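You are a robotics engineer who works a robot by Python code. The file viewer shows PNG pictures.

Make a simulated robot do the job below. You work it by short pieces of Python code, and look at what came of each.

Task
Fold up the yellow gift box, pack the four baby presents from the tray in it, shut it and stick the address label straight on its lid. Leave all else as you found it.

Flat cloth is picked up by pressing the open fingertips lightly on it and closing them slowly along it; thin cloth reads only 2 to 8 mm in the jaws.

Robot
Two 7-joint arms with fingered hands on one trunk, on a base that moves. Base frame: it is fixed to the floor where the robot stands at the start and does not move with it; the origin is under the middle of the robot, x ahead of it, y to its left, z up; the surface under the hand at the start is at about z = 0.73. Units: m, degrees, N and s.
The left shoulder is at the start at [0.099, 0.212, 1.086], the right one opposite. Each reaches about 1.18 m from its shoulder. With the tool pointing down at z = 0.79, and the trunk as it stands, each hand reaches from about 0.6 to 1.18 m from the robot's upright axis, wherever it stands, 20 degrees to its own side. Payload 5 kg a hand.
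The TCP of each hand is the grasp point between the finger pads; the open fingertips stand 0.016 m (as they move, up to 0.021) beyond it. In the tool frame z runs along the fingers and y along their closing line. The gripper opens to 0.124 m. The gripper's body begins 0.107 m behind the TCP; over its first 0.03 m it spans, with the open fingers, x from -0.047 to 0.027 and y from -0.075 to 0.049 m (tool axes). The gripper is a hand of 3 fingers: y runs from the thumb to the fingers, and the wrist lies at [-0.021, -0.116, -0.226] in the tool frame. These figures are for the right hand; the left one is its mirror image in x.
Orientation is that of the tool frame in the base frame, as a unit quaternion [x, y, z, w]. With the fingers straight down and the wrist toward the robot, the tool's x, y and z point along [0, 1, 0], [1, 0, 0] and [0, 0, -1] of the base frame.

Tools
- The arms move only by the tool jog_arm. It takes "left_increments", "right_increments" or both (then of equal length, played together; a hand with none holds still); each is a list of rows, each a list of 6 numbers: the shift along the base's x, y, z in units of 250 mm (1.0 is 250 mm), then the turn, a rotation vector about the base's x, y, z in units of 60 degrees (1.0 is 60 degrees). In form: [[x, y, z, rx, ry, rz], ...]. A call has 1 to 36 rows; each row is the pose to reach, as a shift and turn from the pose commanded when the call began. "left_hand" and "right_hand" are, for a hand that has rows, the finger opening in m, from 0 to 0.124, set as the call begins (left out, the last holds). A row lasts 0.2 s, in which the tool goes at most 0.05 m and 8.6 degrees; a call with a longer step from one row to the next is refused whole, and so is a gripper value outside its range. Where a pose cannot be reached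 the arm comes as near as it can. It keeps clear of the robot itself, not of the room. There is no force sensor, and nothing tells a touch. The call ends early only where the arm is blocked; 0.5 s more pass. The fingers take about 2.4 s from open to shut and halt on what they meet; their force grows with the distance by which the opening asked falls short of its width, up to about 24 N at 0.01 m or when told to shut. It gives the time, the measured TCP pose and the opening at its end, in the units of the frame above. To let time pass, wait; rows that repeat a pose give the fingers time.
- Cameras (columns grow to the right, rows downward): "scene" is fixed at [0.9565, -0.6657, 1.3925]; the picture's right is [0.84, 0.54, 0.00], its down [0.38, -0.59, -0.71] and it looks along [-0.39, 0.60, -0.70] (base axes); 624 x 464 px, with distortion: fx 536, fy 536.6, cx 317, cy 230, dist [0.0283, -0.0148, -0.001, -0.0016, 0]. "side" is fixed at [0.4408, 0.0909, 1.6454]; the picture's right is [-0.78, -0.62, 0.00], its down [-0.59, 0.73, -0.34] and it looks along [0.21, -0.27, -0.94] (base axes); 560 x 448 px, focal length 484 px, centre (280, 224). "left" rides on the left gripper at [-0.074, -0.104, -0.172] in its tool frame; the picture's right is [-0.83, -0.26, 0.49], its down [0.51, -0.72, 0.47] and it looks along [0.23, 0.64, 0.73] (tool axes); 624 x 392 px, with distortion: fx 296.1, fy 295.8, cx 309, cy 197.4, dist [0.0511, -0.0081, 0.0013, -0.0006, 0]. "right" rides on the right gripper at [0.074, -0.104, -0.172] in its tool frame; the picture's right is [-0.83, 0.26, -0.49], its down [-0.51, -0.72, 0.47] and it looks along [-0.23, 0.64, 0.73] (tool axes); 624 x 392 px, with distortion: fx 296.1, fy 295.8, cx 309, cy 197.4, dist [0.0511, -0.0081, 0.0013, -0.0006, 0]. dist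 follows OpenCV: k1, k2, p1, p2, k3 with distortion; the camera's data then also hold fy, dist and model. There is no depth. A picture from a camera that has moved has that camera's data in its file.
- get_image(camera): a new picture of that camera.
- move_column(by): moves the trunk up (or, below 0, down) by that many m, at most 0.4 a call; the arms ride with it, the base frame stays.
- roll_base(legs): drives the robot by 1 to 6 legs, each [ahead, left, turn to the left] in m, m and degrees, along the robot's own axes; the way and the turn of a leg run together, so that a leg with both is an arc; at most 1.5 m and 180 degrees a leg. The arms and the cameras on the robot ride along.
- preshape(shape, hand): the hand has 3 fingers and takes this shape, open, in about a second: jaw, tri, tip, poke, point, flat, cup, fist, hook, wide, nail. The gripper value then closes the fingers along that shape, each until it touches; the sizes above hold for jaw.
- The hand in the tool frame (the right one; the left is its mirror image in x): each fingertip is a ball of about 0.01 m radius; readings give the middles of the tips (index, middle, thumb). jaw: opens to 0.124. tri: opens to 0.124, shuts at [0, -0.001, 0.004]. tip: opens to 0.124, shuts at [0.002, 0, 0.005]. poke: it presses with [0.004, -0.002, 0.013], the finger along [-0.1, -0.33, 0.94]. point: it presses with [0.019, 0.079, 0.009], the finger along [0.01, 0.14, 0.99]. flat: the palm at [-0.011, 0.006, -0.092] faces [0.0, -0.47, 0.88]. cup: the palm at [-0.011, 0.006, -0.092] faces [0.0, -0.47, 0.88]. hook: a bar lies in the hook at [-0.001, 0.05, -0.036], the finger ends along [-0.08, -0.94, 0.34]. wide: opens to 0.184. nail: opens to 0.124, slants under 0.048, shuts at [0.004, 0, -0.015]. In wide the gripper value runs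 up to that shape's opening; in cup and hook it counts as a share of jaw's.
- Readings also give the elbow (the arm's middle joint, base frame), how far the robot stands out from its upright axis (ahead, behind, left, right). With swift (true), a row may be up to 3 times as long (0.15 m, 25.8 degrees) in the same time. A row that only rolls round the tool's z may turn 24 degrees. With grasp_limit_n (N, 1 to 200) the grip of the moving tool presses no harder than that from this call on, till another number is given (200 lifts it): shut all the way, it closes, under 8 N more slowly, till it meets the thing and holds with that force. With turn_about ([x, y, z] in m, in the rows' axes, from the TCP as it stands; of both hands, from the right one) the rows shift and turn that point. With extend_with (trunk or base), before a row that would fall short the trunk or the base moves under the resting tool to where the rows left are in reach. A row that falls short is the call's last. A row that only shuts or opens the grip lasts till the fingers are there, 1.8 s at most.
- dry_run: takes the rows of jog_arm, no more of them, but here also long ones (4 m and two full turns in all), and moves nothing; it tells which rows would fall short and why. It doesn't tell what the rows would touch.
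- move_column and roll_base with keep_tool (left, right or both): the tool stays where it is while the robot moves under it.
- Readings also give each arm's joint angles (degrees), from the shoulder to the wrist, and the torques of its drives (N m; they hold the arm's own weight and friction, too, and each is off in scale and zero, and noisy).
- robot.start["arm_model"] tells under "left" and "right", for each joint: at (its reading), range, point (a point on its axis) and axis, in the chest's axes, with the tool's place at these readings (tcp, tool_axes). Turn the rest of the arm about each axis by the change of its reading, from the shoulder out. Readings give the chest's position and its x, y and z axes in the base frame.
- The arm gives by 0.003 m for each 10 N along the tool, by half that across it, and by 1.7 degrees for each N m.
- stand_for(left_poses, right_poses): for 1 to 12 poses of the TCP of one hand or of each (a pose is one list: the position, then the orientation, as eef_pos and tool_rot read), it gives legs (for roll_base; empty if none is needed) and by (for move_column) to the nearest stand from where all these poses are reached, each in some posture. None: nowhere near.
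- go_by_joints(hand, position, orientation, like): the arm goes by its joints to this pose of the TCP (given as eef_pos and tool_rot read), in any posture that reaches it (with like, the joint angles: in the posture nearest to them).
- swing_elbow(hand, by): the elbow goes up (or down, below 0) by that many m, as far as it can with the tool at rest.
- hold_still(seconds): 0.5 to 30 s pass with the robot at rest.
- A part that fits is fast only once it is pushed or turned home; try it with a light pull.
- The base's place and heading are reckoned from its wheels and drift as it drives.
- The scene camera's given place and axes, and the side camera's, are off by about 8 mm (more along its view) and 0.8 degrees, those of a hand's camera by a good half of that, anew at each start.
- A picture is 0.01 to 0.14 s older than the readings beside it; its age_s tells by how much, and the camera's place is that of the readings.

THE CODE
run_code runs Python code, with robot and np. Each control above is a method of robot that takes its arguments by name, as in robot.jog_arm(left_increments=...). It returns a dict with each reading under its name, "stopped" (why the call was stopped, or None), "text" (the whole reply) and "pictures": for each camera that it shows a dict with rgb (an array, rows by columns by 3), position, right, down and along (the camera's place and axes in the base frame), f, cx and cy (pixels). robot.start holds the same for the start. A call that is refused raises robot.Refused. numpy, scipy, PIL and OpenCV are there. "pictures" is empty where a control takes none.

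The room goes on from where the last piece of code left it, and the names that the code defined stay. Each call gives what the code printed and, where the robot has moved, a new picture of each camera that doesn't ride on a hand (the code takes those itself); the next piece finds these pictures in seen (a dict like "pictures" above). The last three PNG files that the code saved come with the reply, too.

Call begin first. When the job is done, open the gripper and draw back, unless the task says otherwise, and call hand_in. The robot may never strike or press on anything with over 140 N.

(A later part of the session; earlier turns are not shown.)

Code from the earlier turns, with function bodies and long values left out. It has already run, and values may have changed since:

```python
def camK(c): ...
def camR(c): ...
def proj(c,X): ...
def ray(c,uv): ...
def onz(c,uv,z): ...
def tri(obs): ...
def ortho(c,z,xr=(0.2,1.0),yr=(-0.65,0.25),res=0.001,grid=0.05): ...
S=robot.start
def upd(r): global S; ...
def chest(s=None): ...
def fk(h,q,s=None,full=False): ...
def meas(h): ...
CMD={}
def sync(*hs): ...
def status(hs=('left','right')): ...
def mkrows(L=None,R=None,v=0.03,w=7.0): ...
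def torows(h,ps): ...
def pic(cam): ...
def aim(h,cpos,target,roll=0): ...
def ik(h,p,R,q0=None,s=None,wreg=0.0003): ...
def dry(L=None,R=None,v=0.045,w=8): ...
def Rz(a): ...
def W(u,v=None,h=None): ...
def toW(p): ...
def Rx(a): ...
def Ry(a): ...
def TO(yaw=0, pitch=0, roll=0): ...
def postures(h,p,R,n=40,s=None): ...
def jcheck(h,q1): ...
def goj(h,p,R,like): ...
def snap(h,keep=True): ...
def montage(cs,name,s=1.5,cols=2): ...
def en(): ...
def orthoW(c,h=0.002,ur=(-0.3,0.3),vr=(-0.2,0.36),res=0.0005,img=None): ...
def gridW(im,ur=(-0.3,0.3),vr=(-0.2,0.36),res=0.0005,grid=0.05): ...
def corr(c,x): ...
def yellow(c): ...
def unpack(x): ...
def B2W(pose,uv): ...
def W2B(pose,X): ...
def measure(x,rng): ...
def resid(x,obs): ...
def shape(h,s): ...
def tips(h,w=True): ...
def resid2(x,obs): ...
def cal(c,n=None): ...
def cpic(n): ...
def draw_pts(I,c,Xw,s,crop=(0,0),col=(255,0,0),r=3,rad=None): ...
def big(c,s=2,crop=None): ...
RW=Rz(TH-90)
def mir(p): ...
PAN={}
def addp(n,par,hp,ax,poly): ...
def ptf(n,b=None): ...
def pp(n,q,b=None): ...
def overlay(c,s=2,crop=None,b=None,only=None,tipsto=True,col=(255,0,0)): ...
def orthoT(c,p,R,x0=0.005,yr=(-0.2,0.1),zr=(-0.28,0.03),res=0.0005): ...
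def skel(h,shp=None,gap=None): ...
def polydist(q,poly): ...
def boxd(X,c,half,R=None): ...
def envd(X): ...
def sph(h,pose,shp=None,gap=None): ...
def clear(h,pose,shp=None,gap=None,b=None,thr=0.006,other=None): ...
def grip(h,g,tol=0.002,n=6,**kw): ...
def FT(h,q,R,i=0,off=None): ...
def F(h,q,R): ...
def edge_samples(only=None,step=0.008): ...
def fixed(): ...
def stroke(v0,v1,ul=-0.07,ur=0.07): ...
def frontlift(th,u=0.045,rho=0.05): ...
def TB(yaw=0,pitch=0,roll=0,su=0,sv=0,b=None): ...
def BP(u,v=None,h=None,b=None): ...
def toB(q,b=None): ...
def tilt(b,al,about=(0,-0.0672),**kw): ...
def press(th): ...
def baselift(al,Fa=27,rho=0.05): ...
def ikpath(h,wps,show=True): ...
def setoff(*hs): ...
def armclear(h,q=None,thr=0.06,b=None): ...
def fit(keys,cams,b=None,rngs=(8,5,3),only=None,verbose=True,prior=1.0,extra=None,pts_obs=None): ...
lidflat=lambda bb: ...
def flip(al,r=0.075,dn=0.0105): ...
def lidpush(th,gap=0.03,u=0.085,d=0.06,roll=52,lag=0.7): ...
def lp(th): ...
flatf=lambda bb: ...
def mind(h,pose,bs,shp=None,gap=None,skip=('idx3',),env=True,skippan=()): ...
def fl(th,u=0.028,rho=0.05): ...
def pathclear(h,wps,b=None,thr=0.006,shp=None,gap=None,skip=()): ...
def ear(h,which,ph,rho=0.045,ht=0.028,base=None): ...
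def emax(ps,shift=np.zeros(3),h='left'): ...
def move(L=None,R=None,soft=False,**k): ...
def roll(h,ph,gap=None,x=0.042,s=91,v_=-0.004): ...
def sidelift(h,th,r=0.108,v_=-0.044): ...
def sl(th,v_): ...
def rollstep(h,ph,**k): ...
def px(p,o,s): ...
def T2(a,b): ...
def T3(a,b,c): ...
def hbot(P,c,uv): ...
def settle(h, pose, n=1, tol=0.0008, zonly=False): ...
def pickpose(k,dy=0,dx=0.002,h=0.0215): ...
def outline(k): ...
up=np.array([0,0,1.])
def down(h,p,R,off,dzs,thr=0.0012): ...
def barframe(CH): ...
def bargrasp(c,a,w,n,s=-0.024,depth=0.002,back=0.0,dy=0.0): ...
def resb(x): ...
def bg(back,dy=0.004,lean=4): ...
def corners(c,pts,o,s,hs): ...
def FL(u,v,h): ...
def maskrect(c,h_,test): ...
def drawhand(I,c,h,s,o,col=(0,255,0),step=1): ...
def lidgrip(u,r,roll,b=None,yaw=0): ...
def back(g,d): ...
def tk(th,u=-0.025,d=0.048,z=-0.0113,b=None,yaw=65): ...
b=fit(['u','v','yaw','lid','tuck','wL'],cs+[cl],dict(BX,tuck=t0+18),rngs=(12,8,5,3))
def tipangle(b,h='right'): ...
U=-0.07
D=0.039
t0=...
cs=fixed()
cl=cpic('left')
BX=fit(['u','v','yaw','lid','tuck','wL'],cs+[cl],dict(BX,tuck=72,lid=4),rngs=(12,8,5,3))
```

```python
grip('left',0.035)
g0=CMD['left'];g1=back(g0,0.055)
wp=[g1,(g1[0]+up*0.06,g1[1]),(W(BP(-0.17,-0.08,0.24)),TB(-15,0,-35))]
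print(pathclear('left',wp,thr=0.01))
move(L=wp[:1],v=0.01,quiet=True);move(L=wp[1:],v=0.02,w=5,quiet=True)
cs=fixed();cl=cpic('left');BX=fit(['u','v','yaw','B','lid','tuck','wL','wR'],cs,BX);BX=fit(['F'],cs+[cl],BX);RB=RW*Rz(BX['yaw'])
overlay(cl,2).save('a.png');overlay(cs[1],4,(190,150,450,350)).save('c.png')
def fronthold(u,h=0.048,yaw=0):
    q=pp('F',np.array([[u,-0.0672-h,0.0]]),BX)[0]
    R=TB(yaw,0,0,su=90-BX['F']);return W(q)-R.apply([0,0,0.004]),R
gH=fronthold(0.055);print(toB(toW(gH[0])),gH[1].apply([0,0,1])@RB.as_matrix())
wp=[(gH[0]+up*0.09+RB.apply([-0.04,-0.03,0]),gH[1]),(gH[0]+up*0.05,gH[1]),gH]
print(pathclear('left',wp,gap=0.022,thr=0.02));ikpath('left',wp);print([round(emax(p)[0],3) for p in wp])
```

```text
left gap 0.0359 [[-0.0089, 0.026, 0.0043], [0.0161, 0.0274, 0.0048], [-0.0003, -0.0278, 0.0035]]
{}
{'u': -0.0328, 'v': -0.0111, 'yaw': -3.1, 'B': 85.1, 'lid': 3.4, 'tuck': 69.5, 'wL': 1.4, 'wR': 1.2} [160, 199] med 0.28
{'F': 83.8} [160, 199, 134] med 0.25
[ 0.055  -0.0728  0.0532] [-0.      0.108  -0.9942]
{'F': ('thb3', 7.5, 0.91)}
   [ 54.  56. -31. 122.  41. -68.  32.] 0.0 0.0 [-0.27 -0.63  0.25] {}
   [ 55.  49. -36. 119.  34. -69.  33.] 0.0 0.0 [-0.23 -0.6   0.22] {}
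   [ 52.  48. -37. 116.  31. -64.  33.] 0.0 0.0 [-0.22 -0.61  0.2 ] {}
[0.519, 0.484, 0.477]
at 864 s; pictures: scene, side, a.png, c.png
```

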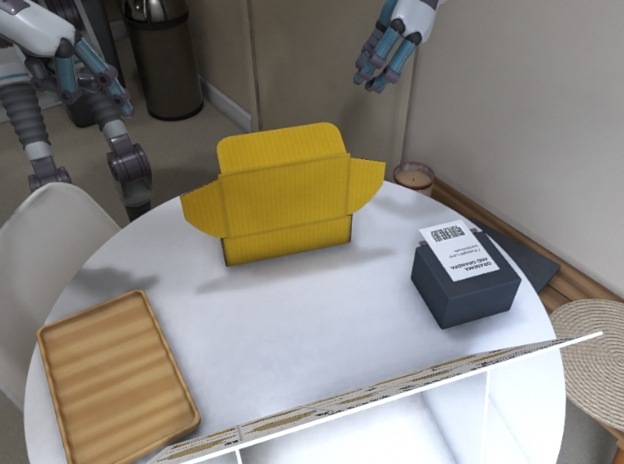

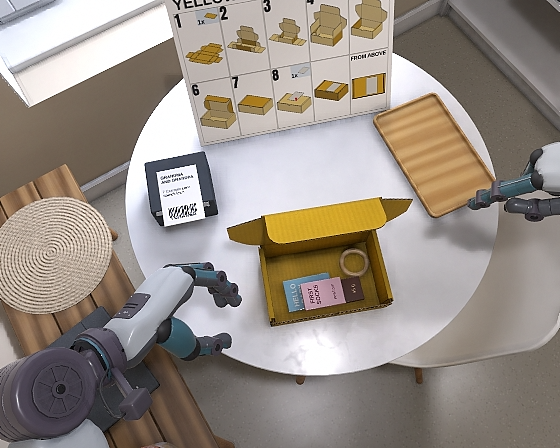

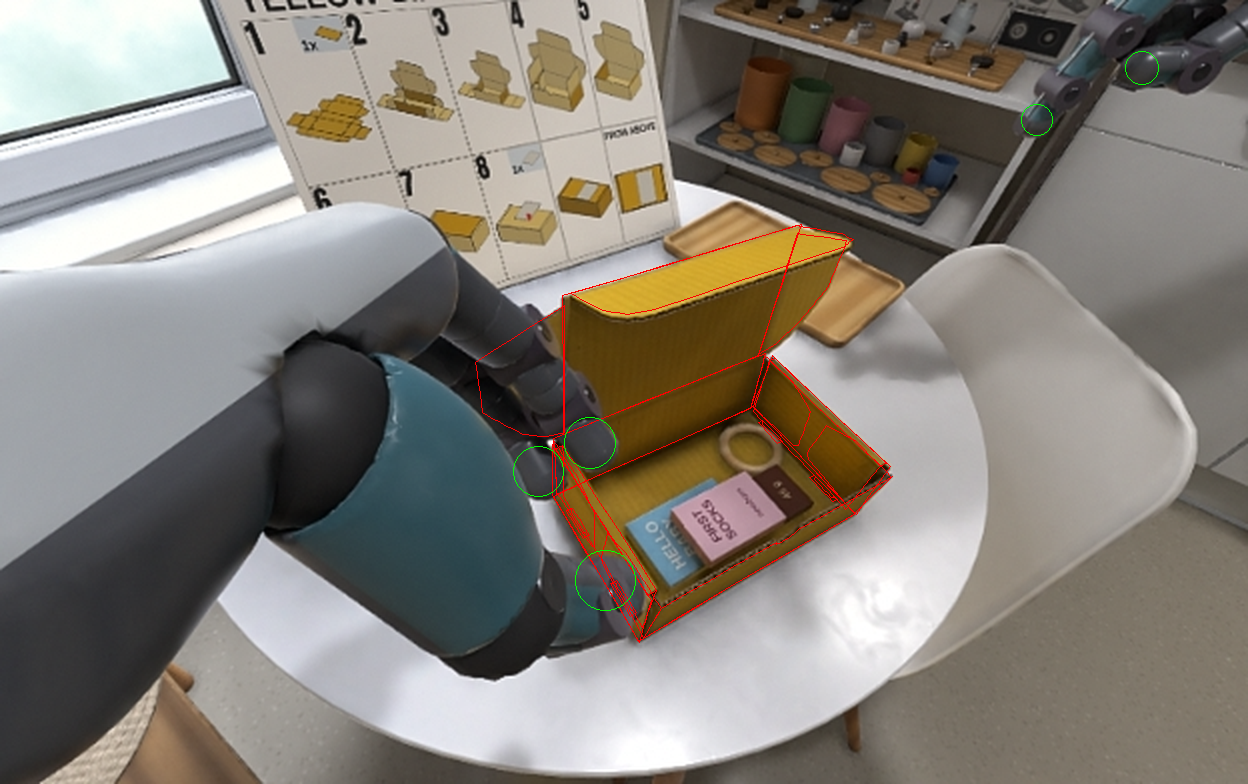

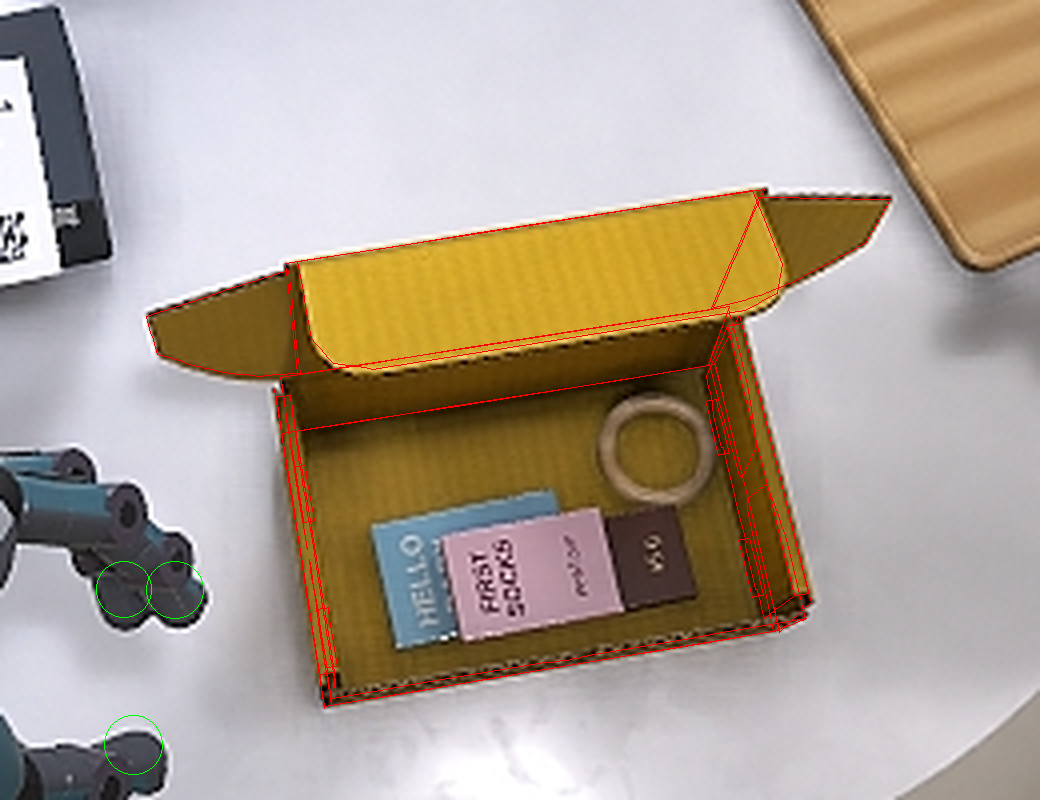

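```python
print(PAN['eFR'],PAN['F']['poly'].round(4).tolist())
gH=(gH[0],TB(0,2,0))
wp=[(gH[0]+up*0.09+RB.apply([-0.04,-0.03,0]),gH[1]),(gH[0]+up*0.05,gH[1]),gH]
move(L=wp[:2],lg=0.024,v=0.02,w=5,quiet=True);grip('left',0.024);move(L=wp[2:],v=0.01,quiet=True);settle('left',wp[2])
grip('left',0.0)
def wg(side,th,s=0.049,r=0.064,z=-0.0113,b=None,yaw=None,pitch=None):
    sg=1 if side=='R' else -1;n='w'+side
    q=pp(n,np.array([[sg*(0.0965+s),0.1365+r,z]]),dict(b or BX,**{n:th}))[0]
    if side=='R': return F('right',q,TB(85 if yaw is None else yaw,22 if pitch is None else pitch))
    return F('left',q,TB(-50 if yaw is None else yaw,15 if pitch is None else pitch))
cs=fixed();BX=fit(['u','v','yaw','B','lid','tuck','wL','wR'],cs,BX)
wr=[F('right',BP(0.21,0.09,0.2),TB(80,15)),wg('R',0,s=0.085,z=-0.025),wg('R',0,z=-0.025)]
print(pathclear('right',wr,thr=0.02));ikpath('right',wr+[wg('R',50),wg('R',108)])
for t in(0,20,50,80,108): print(t,clear('right',wg('R',t),b=dict(BX,wR=t),thr=0.015,other=(meas('left'),)),clear('left',meas('left'),b=dict(BX,wR=t),thr=0.015))
```

```text
{'par': 'F', 'hp': array([0.1055, 0.    , 0.    ]), 'ax': array([ 0., -1.,  0.]), 'poly': array([[ 0.1055, -0.0705,  0.    ],
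       [ 0.164 , -0.0705,  0.    ],
       [ 0.1685, -0.075 ,  0.    ],
       [ 0.1685, -0.1175,  0.    ],
       [ 0.143 , -0.131 ,  0.    ],
       [ 0.1055, -0.1335,  0.    ]])} [[-0.1055, -0.0672, 0.0], [-0.1055, -0.135, 0.0], [-0.011, -0.135, 0.0], [-0.007, -0.127, 0.0], [0.0, -0.124, 0.0], [0.007, -0.127, 0.0], [0.011, -0.135, 0.0], [0.1055, -0.135, 0.0], [0.1055, -0.0672, 0.0]]
left gap 0.0222 [[-0.009, 0.0205, 0.0056], [0.0157, 0.0212, 0.0047], [0.0003, -0.0231, 0.0037]]
left at [ 0.0191 -0.0851  0.0539] target [ 0.0182 -0.0868  0.0532]
left gap 0.0007 [[-0.0076, 0.0081, 0.0052], [0.015, 0.01, 0.0043], [-0.0001, -0.0086, 0.0023]]
{'u': -0.0327, 'v': -0.0138, 'yaw': -3.8, 'B': 85.0, 'lid': 3.4, 'tuck': 69.7, 'wL': 1.8, 'wR': 1.1} [161, 169] med 0.27
{'wR': ('idx2', 14.2, 0.96)}
   [113.  45. -99.  94. 110. -29. -31.] 0.0 0.0 [ 0.79 -0.2   0.46] {}
   [ 97.  40. -86.  84. 121. -31. -55.] 0.0 0.0 [ 0.76 -0.2   0.36] {}
   [ 99.  37. -87.  82. 120. -30. -53.] 0.0 0.0 [ 0.73 -0.19  0.36] {}
   [102.  39. -94.  91. 114. -23. -43.] 0.0 0.0 [ 0.75 -0.19  0.38] {}
   [105.  35. -99.  91. 110. -18. -35.] 0.0 0.0 [ 0.71 -0.17  0.4 ] {}
0 {'wR': ('idx2', -0.6)} {'F': ('thb3', -5.8)}
20 {'wR': ('idx3', -0.5)} {'F': ('thb3', -5.8)}
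50 {'wR': ('idx3', -1.2)} {'F': ('thb3', -5.8)}
80 {'wR': ('idx3', -1.6)} {'F': ('thb3', -5.8)}
108 {'wR': ('idx3', -1.5)} {'F': ('thb3', -5.8)}
at 872 s; pictures: scene, side
```

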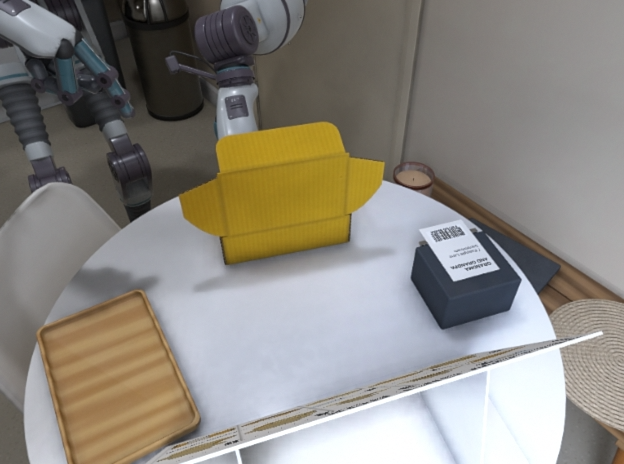

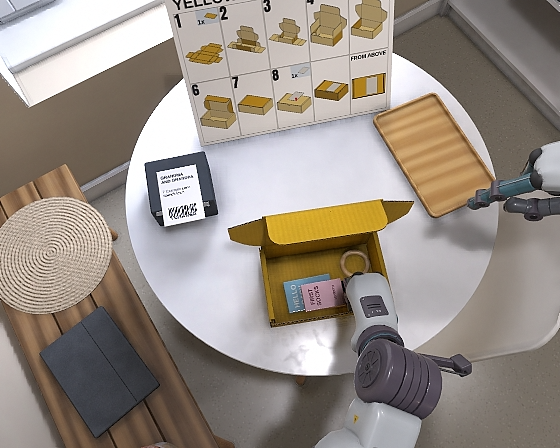

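```python
move(R=wr[:2],v=0.02,quiet=True);move(R=wr[2:],v=0.008,quiet=True);setoff('right')
move(R=[wg('R',t) for t in (0,10,20,30,38)],v=0.004,quiet=True)
cs=fixed();cr=cpic('right');b=fit(['u','v','yaw','lid','wR'],cs,dict(BX,wR=25),rngs=(12,8,5,3))
overlay(cr,2,b=b).save('a.png');overlay(cs[1],4,(190,150,450,350),b=b).save('c.png');overlay(cs[0],4,(130,80,400,290),b=b).save('b.png')
```

```text
{'u': -0.0334, 'v': -0.015, 'yaw': -3.9, 'lid': 18.0, 'wR': 17.8} [118, 99] med 0.31
at 880 s; pictures: scene, side, a.png, c.png, b.png
```

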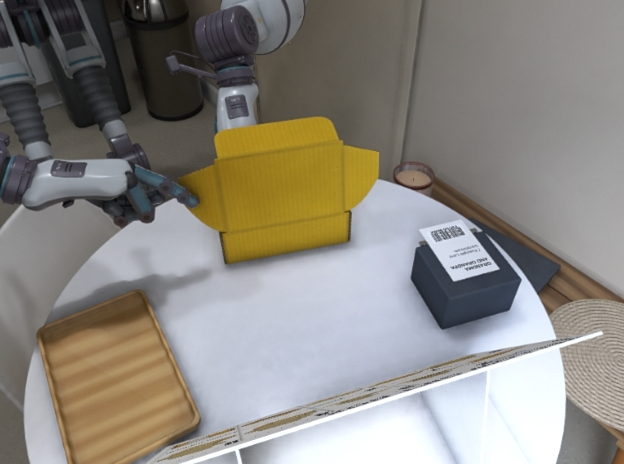

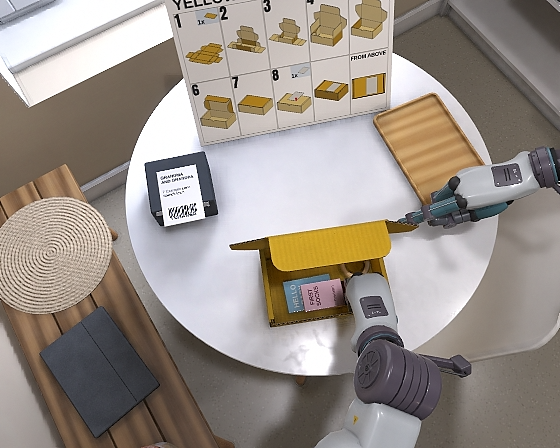

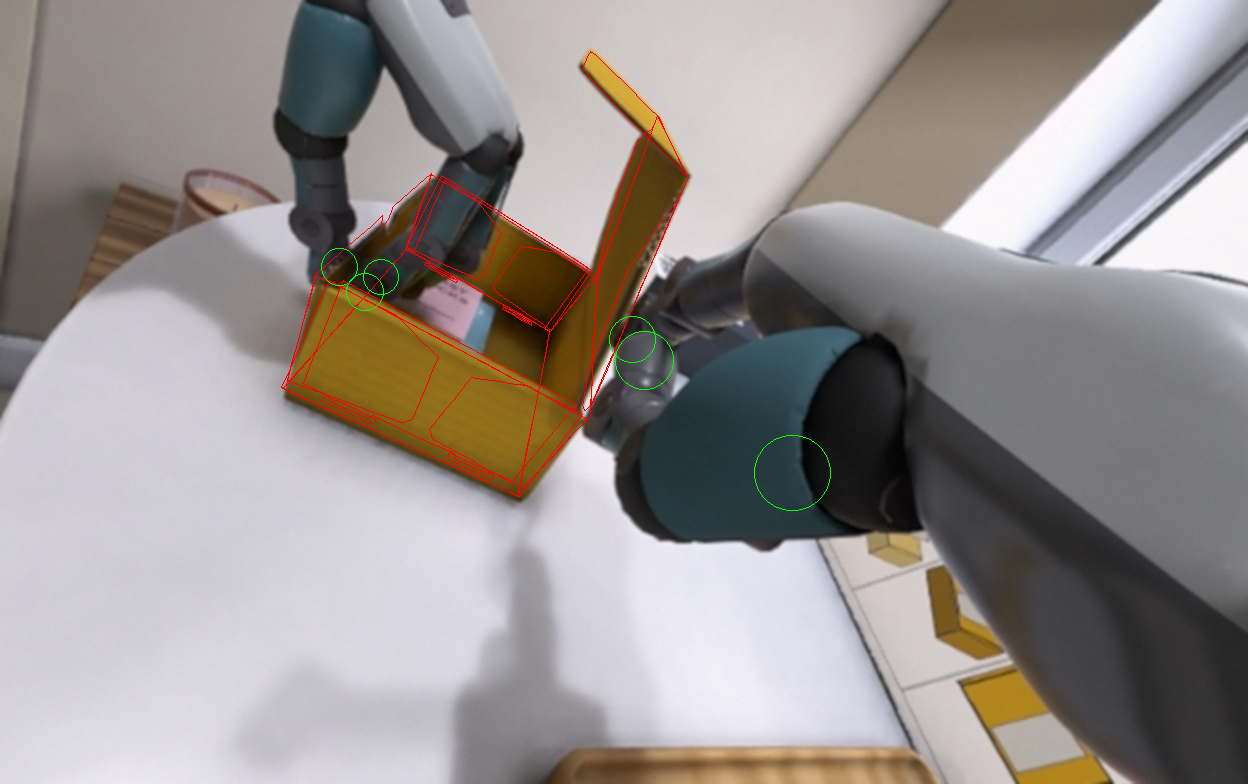

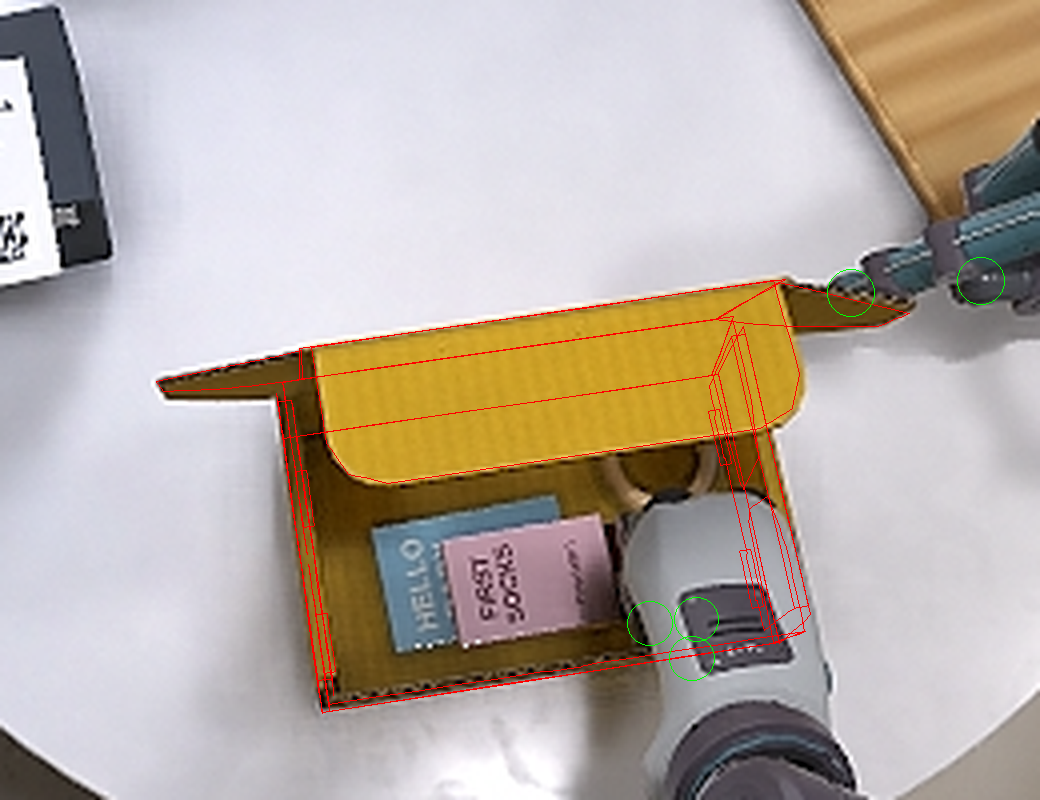

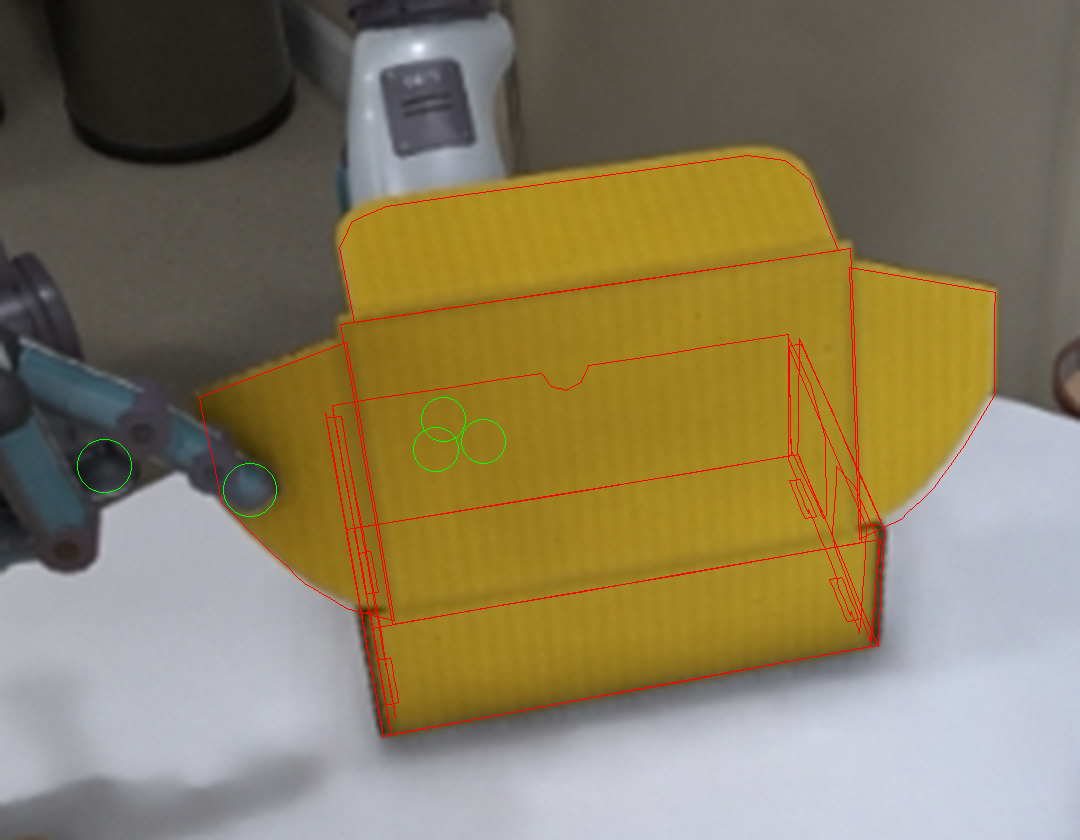

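```python
BX=fit(['u','v','yaw','B','lid','wR','tuck'],cs,dict(b,B=89,lid=11),rngs=(8,5,3))
def wtip(side,b=None):
    b=b or BX;sg=1 if side=='R' else -1
    R_,t_=ptf('lid',b);q=(tips('right' if side=='R' else 'left')[0]-t_)@R_
    y=sg*q[0]-0.0965;z=q[2];rr=np.hypot(y,z)
    return np.array([np.degrees(np.arctan2(z,y)+np.arcsin(0.0113/rr)),np.sqrt(rr**2-0.0113**2),q[1]-0.1365]).round(3)
print(wtip('R'))
for it in range(5):
    t0=BX['wR'];t1=min(t0+28,112)
    move(R=[wg('R',t,s=0.048) for t in np.linspace(t0+5,t1,5)],v=0.005,quiet=True)
    cs=fixed();cr=cpic('right');BX=fit(['u','v','yaw','B','lid','wR'],cs+[cr],dict(BX,wR=t1-7),rngs=(10,6,3));print(t1,wtip('R'))
    if BX['lid']>22 or BX['wR']>100 or t1>=112: break
overlay(cr,2).save('a.png');overlay(cs[1],4,(190,150,450,350)).save('c.png');overlay(cs[0],4,(130,80,400,290)).save('b.png')
```

```text
{'u': -0.0335, 'v': -0.0144, 'yaw': -4.1, 'B': 91.0, 'lid': 9.3, 'wR': 13.3, 'tuck': 69.2} [154, 149] med 0.24
[13.94   0.043  0.066]
{'u': -0.0307, 'v': -0.0148, 'yaw': -5.2, 'B': 91.3, 'lid': 19.8, 'wR': 24.9} [143, 109, 144] med 0.43
41.25511789029655 [22.172  0.041  0.068]
{'u': -0.0309, 'v': -0.0171, 'yaw': -6.8, 'B': 91.8, 'lid': 23.8, 'wR': 36.6} [113, 122, 125] med 0.48
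52.90383184768062 [32.43   0.042  0.065]
at 883 s; pictures: scene, side, a.png, c.png, b.png
```

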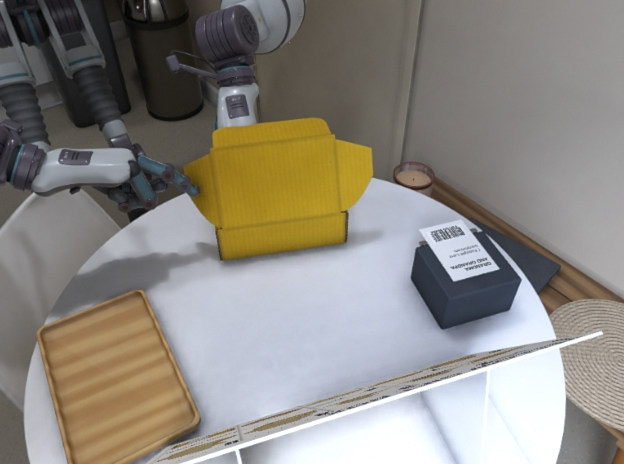

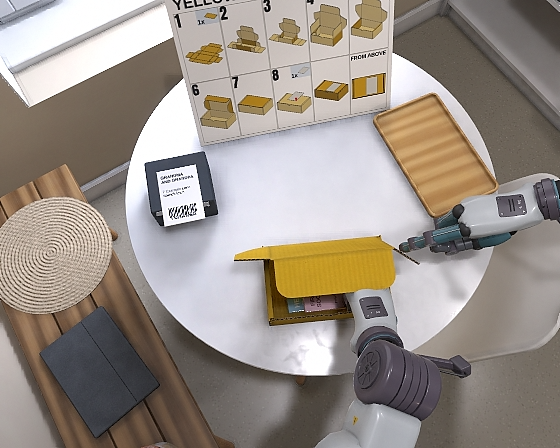

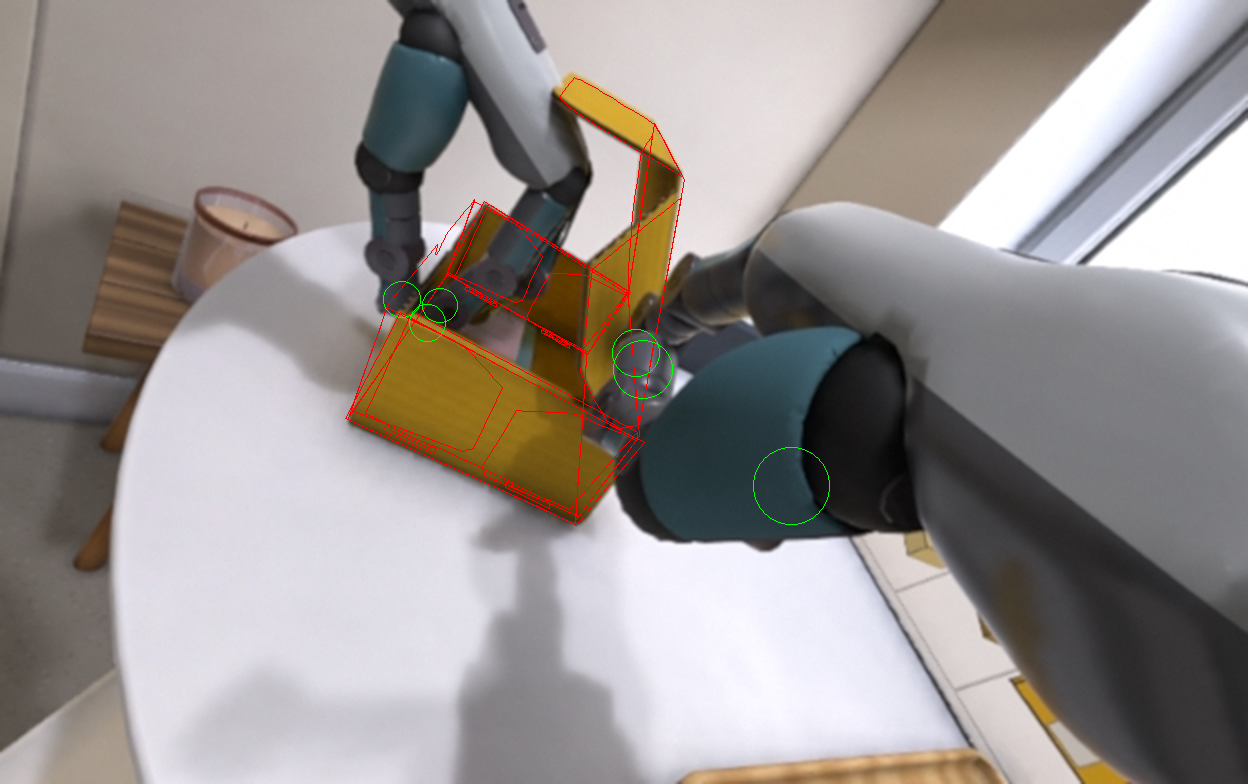

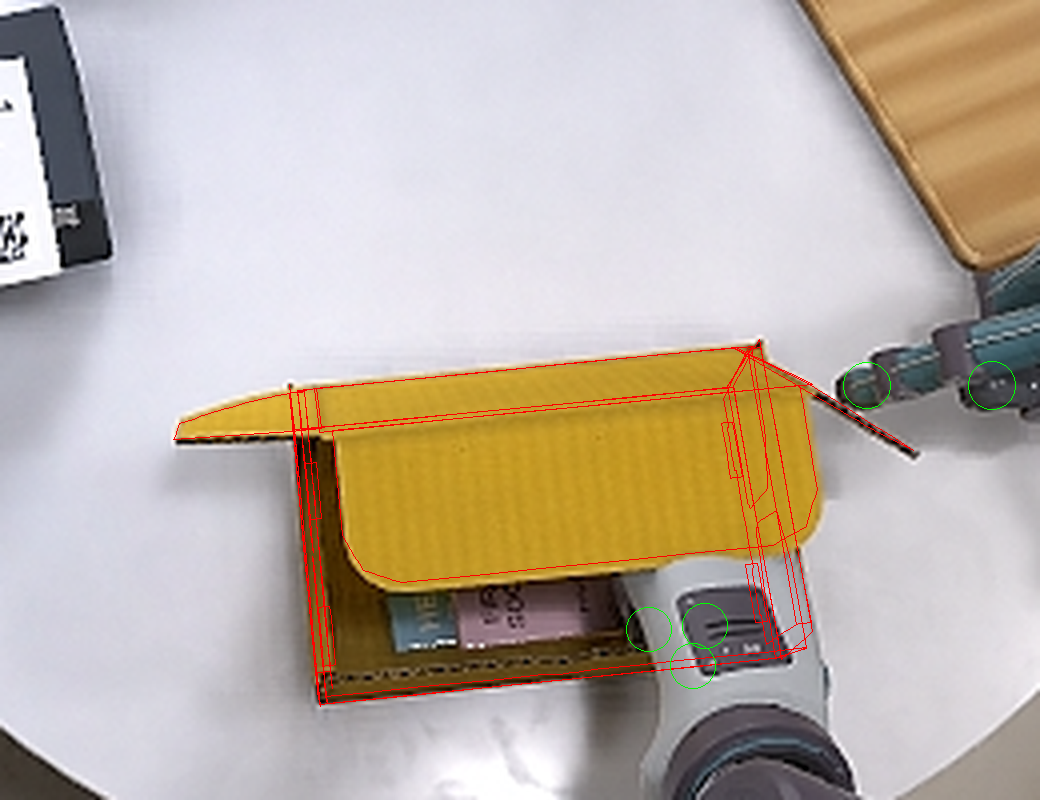

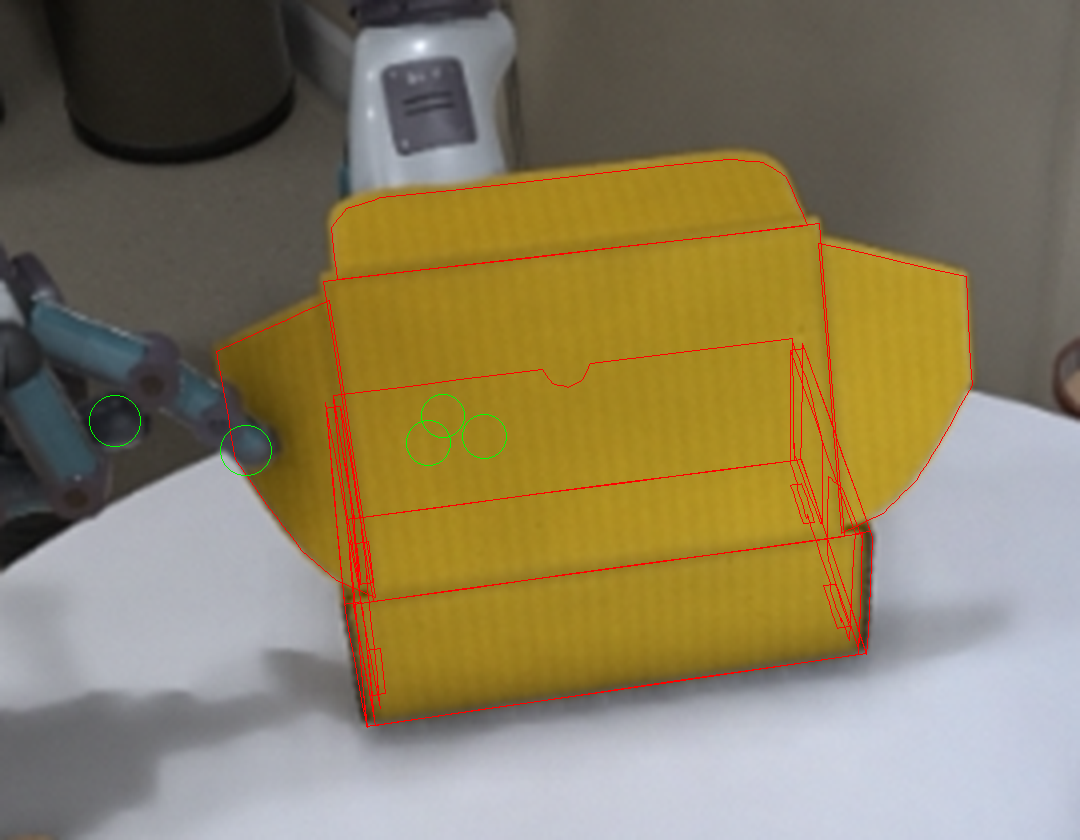

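```python
move(R=[wg('R',BX['wR']+6,s=0.054,r=0.061)],v=0.003,quiet=True)
for it in range(5):
    t0=BX['wR'];t1=min(t0+26,114);bb=dict(BX,lid=max(BX['lid']-3,8))
    move(R=[wg('R',t,s=0.053,r=0.061,b=dict(BX,lid=BX['lid']+(bb['lid']-BX['lid'])*k/4)) for k,t in enumerate(np.linspace(t0+10,t1,5))],v=0.005,quiet=True)
    cs=fixed();cr=cpic('right');BX=fit(['u','v','yaw','B','lid','wR','rx'],cs+[cr],dict(BX,wR=t1-7),rngs=(10,6,3));print(t1,wtip('R'))
    if BX['lid']>29 or BX['wR']>100 or t1>=114: break
overlay(cr,2).save('a.png');overlay(cs[1],4,(190,150,450,350)).save('c.png');overlay(cs[0],4,(130,80,400,290)).save('b.png')
```

```text
{'u': -0.03, 'v': -0.0157, 'yaw': -7.1, 'B': 89.9, 'lid': 17.0, 'wR': 66.8, 'rx': 1.2} [143, 151, 93] med 0.19
62.608498439461115 [64.858  0.057  0.058]
{'u': -0.037, 'v': -0.02, 'yaw': -1.4, 'B': 92.1, 'lid': 5.6, 'wR': 85.8, 'rx': 2.0} [134, 138, 79] med 0.3
92.83502096224598 [85.088  0.062  0.056]
{'u': -0.0348, 'v': -0.0206, 'yaw': -1.1, 'B': 93.0, 'lid': 4.8, 'wR': 104.8, 'rx': 1.3} [116, 129, 89] med 0.37
111.83502096224598 [113.17    0.055   0.059]
at 890 s; pictures: scene, side, a.png, c.png, b.png
```

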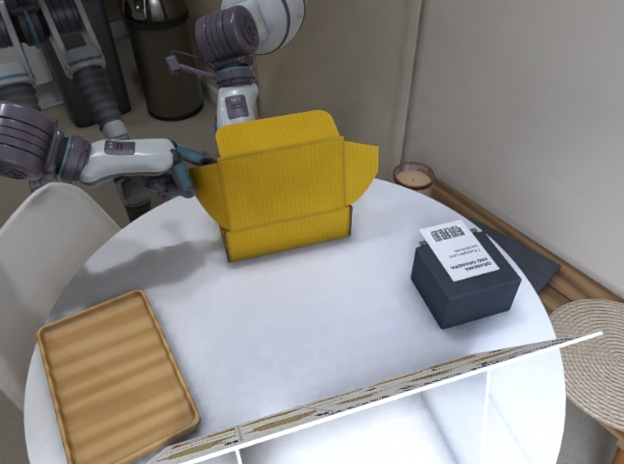

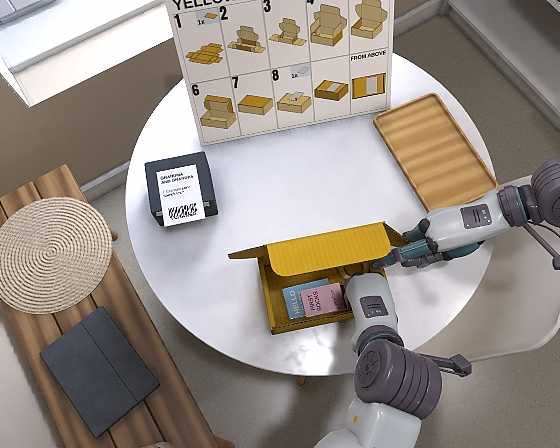

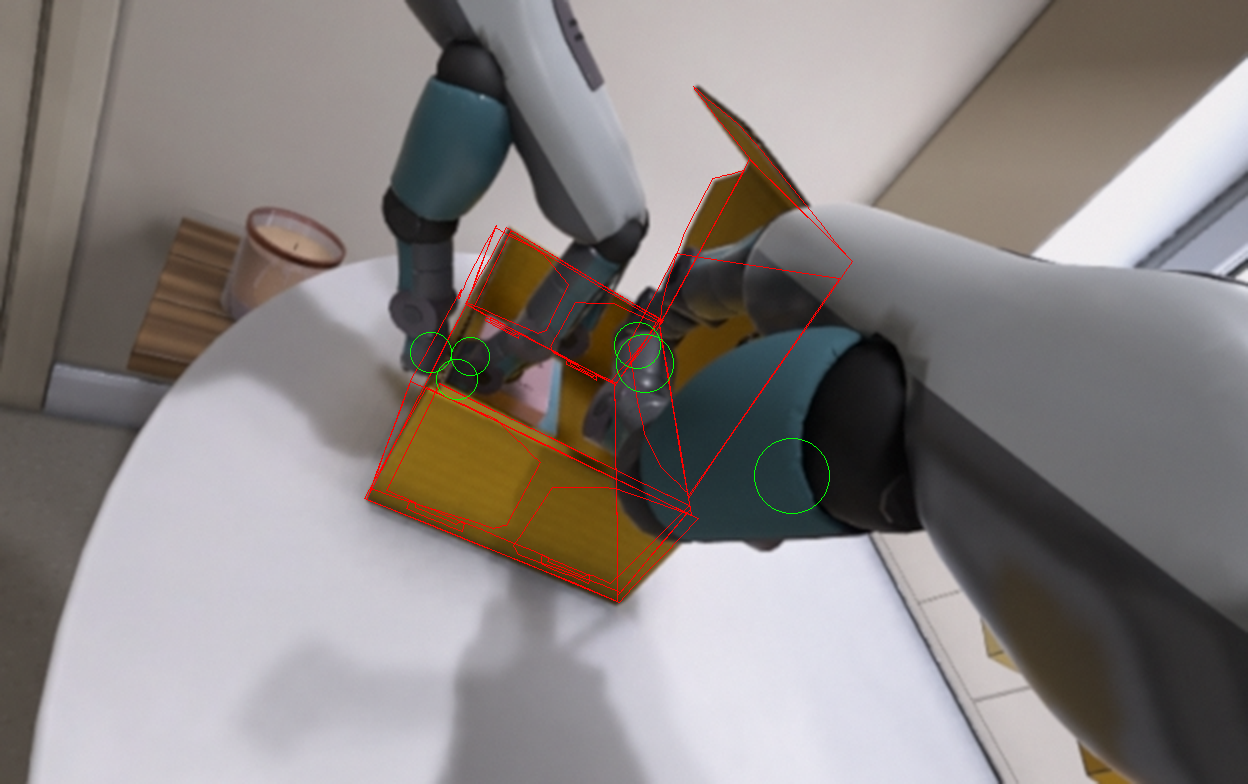

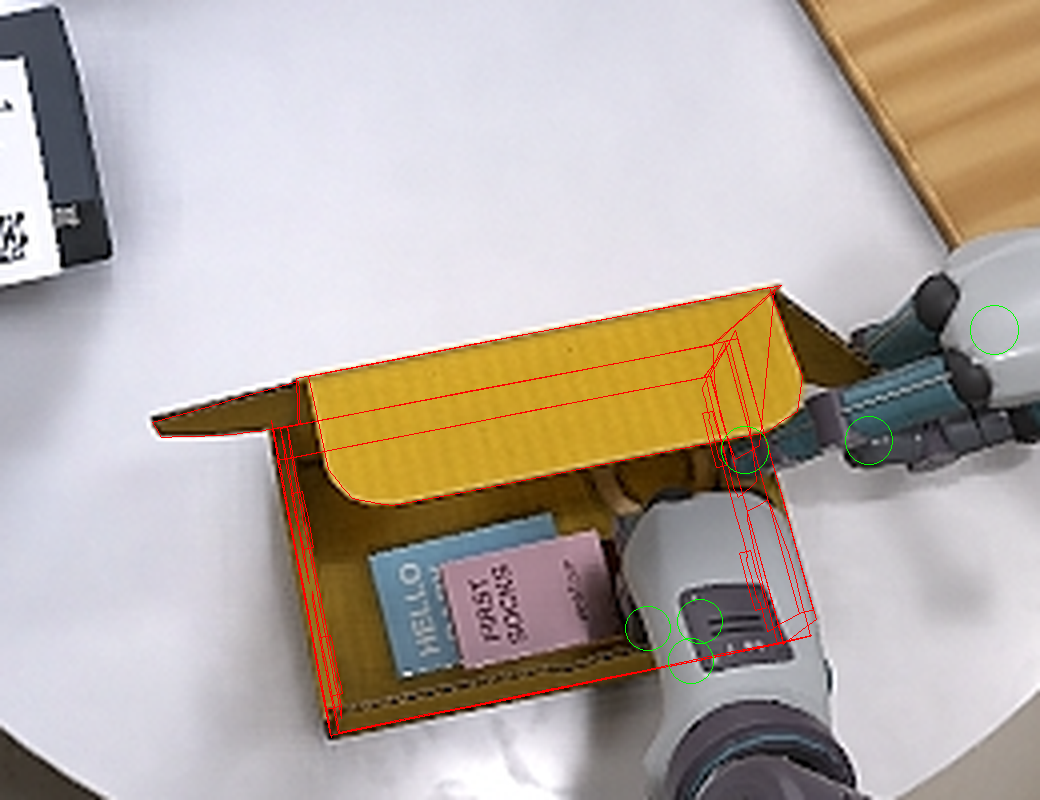

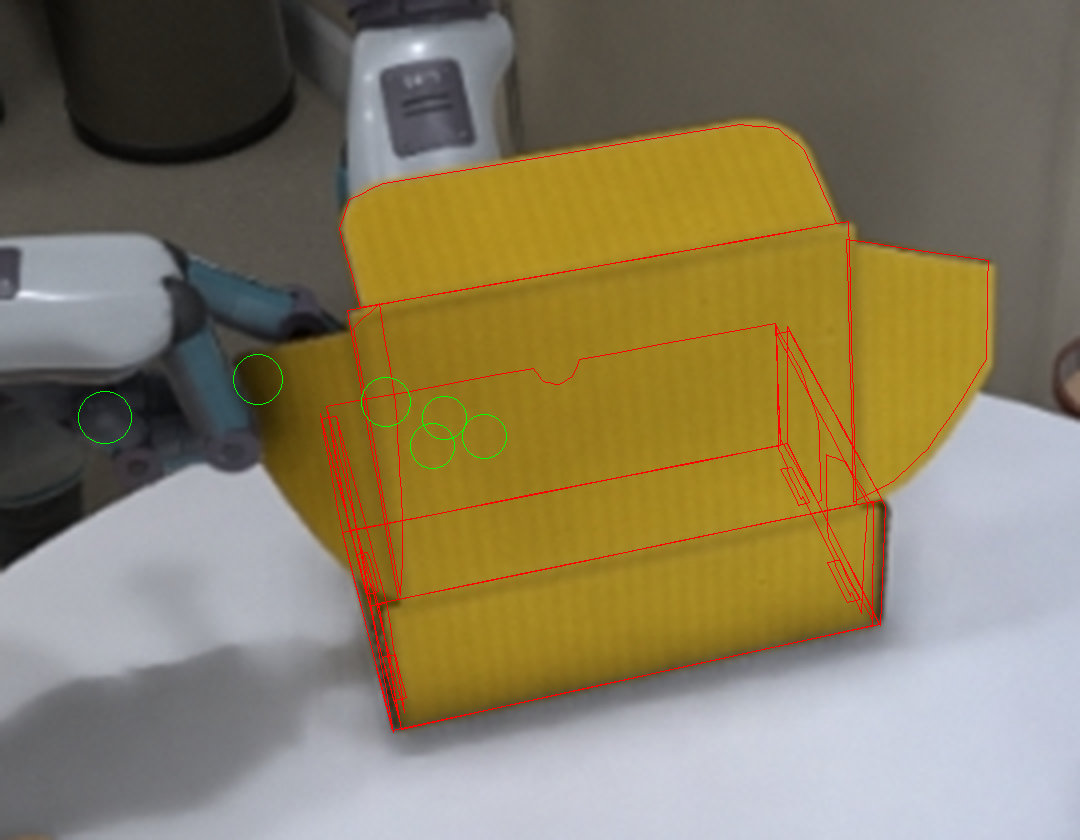

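```python
p0,R0=CMD['right']
move(R=[(p0+RB.apply([0.02,-0.006,0.003]),R0),(p0+RB.apply([0.11,-0.012,0.01]),R0)],v=0.008,quiet=True)
cs=fixed();cr=cpic('right');BX=fit(['u','v','yaw','B','lid','wR','tuck','wL'],cs+[cr],dict(BX,wR=55,rx=0,B=90),rngs=(12,8,5,3));RB=RW*Rz(BX['yaw'])
BX['F']=90
overlay(cr,2).save('a.png');overlay(cs[1],4,(190,150,450,350)).save('c.png');overlay(cs[0],4,(130,80,400,290)).save('b.png')
```

```text
{'u': -0.0363, 'v': -0.0225, 'yaw': -1.0, 'B': 92.8, 'lid': 6.4, 'wR': 41.3, 'tuck': 65.6, 'wL': -0.2} [150, 151, 112] med 0.19
at 894 s; pictures: scene, side, a.png, c.png, b.png
```

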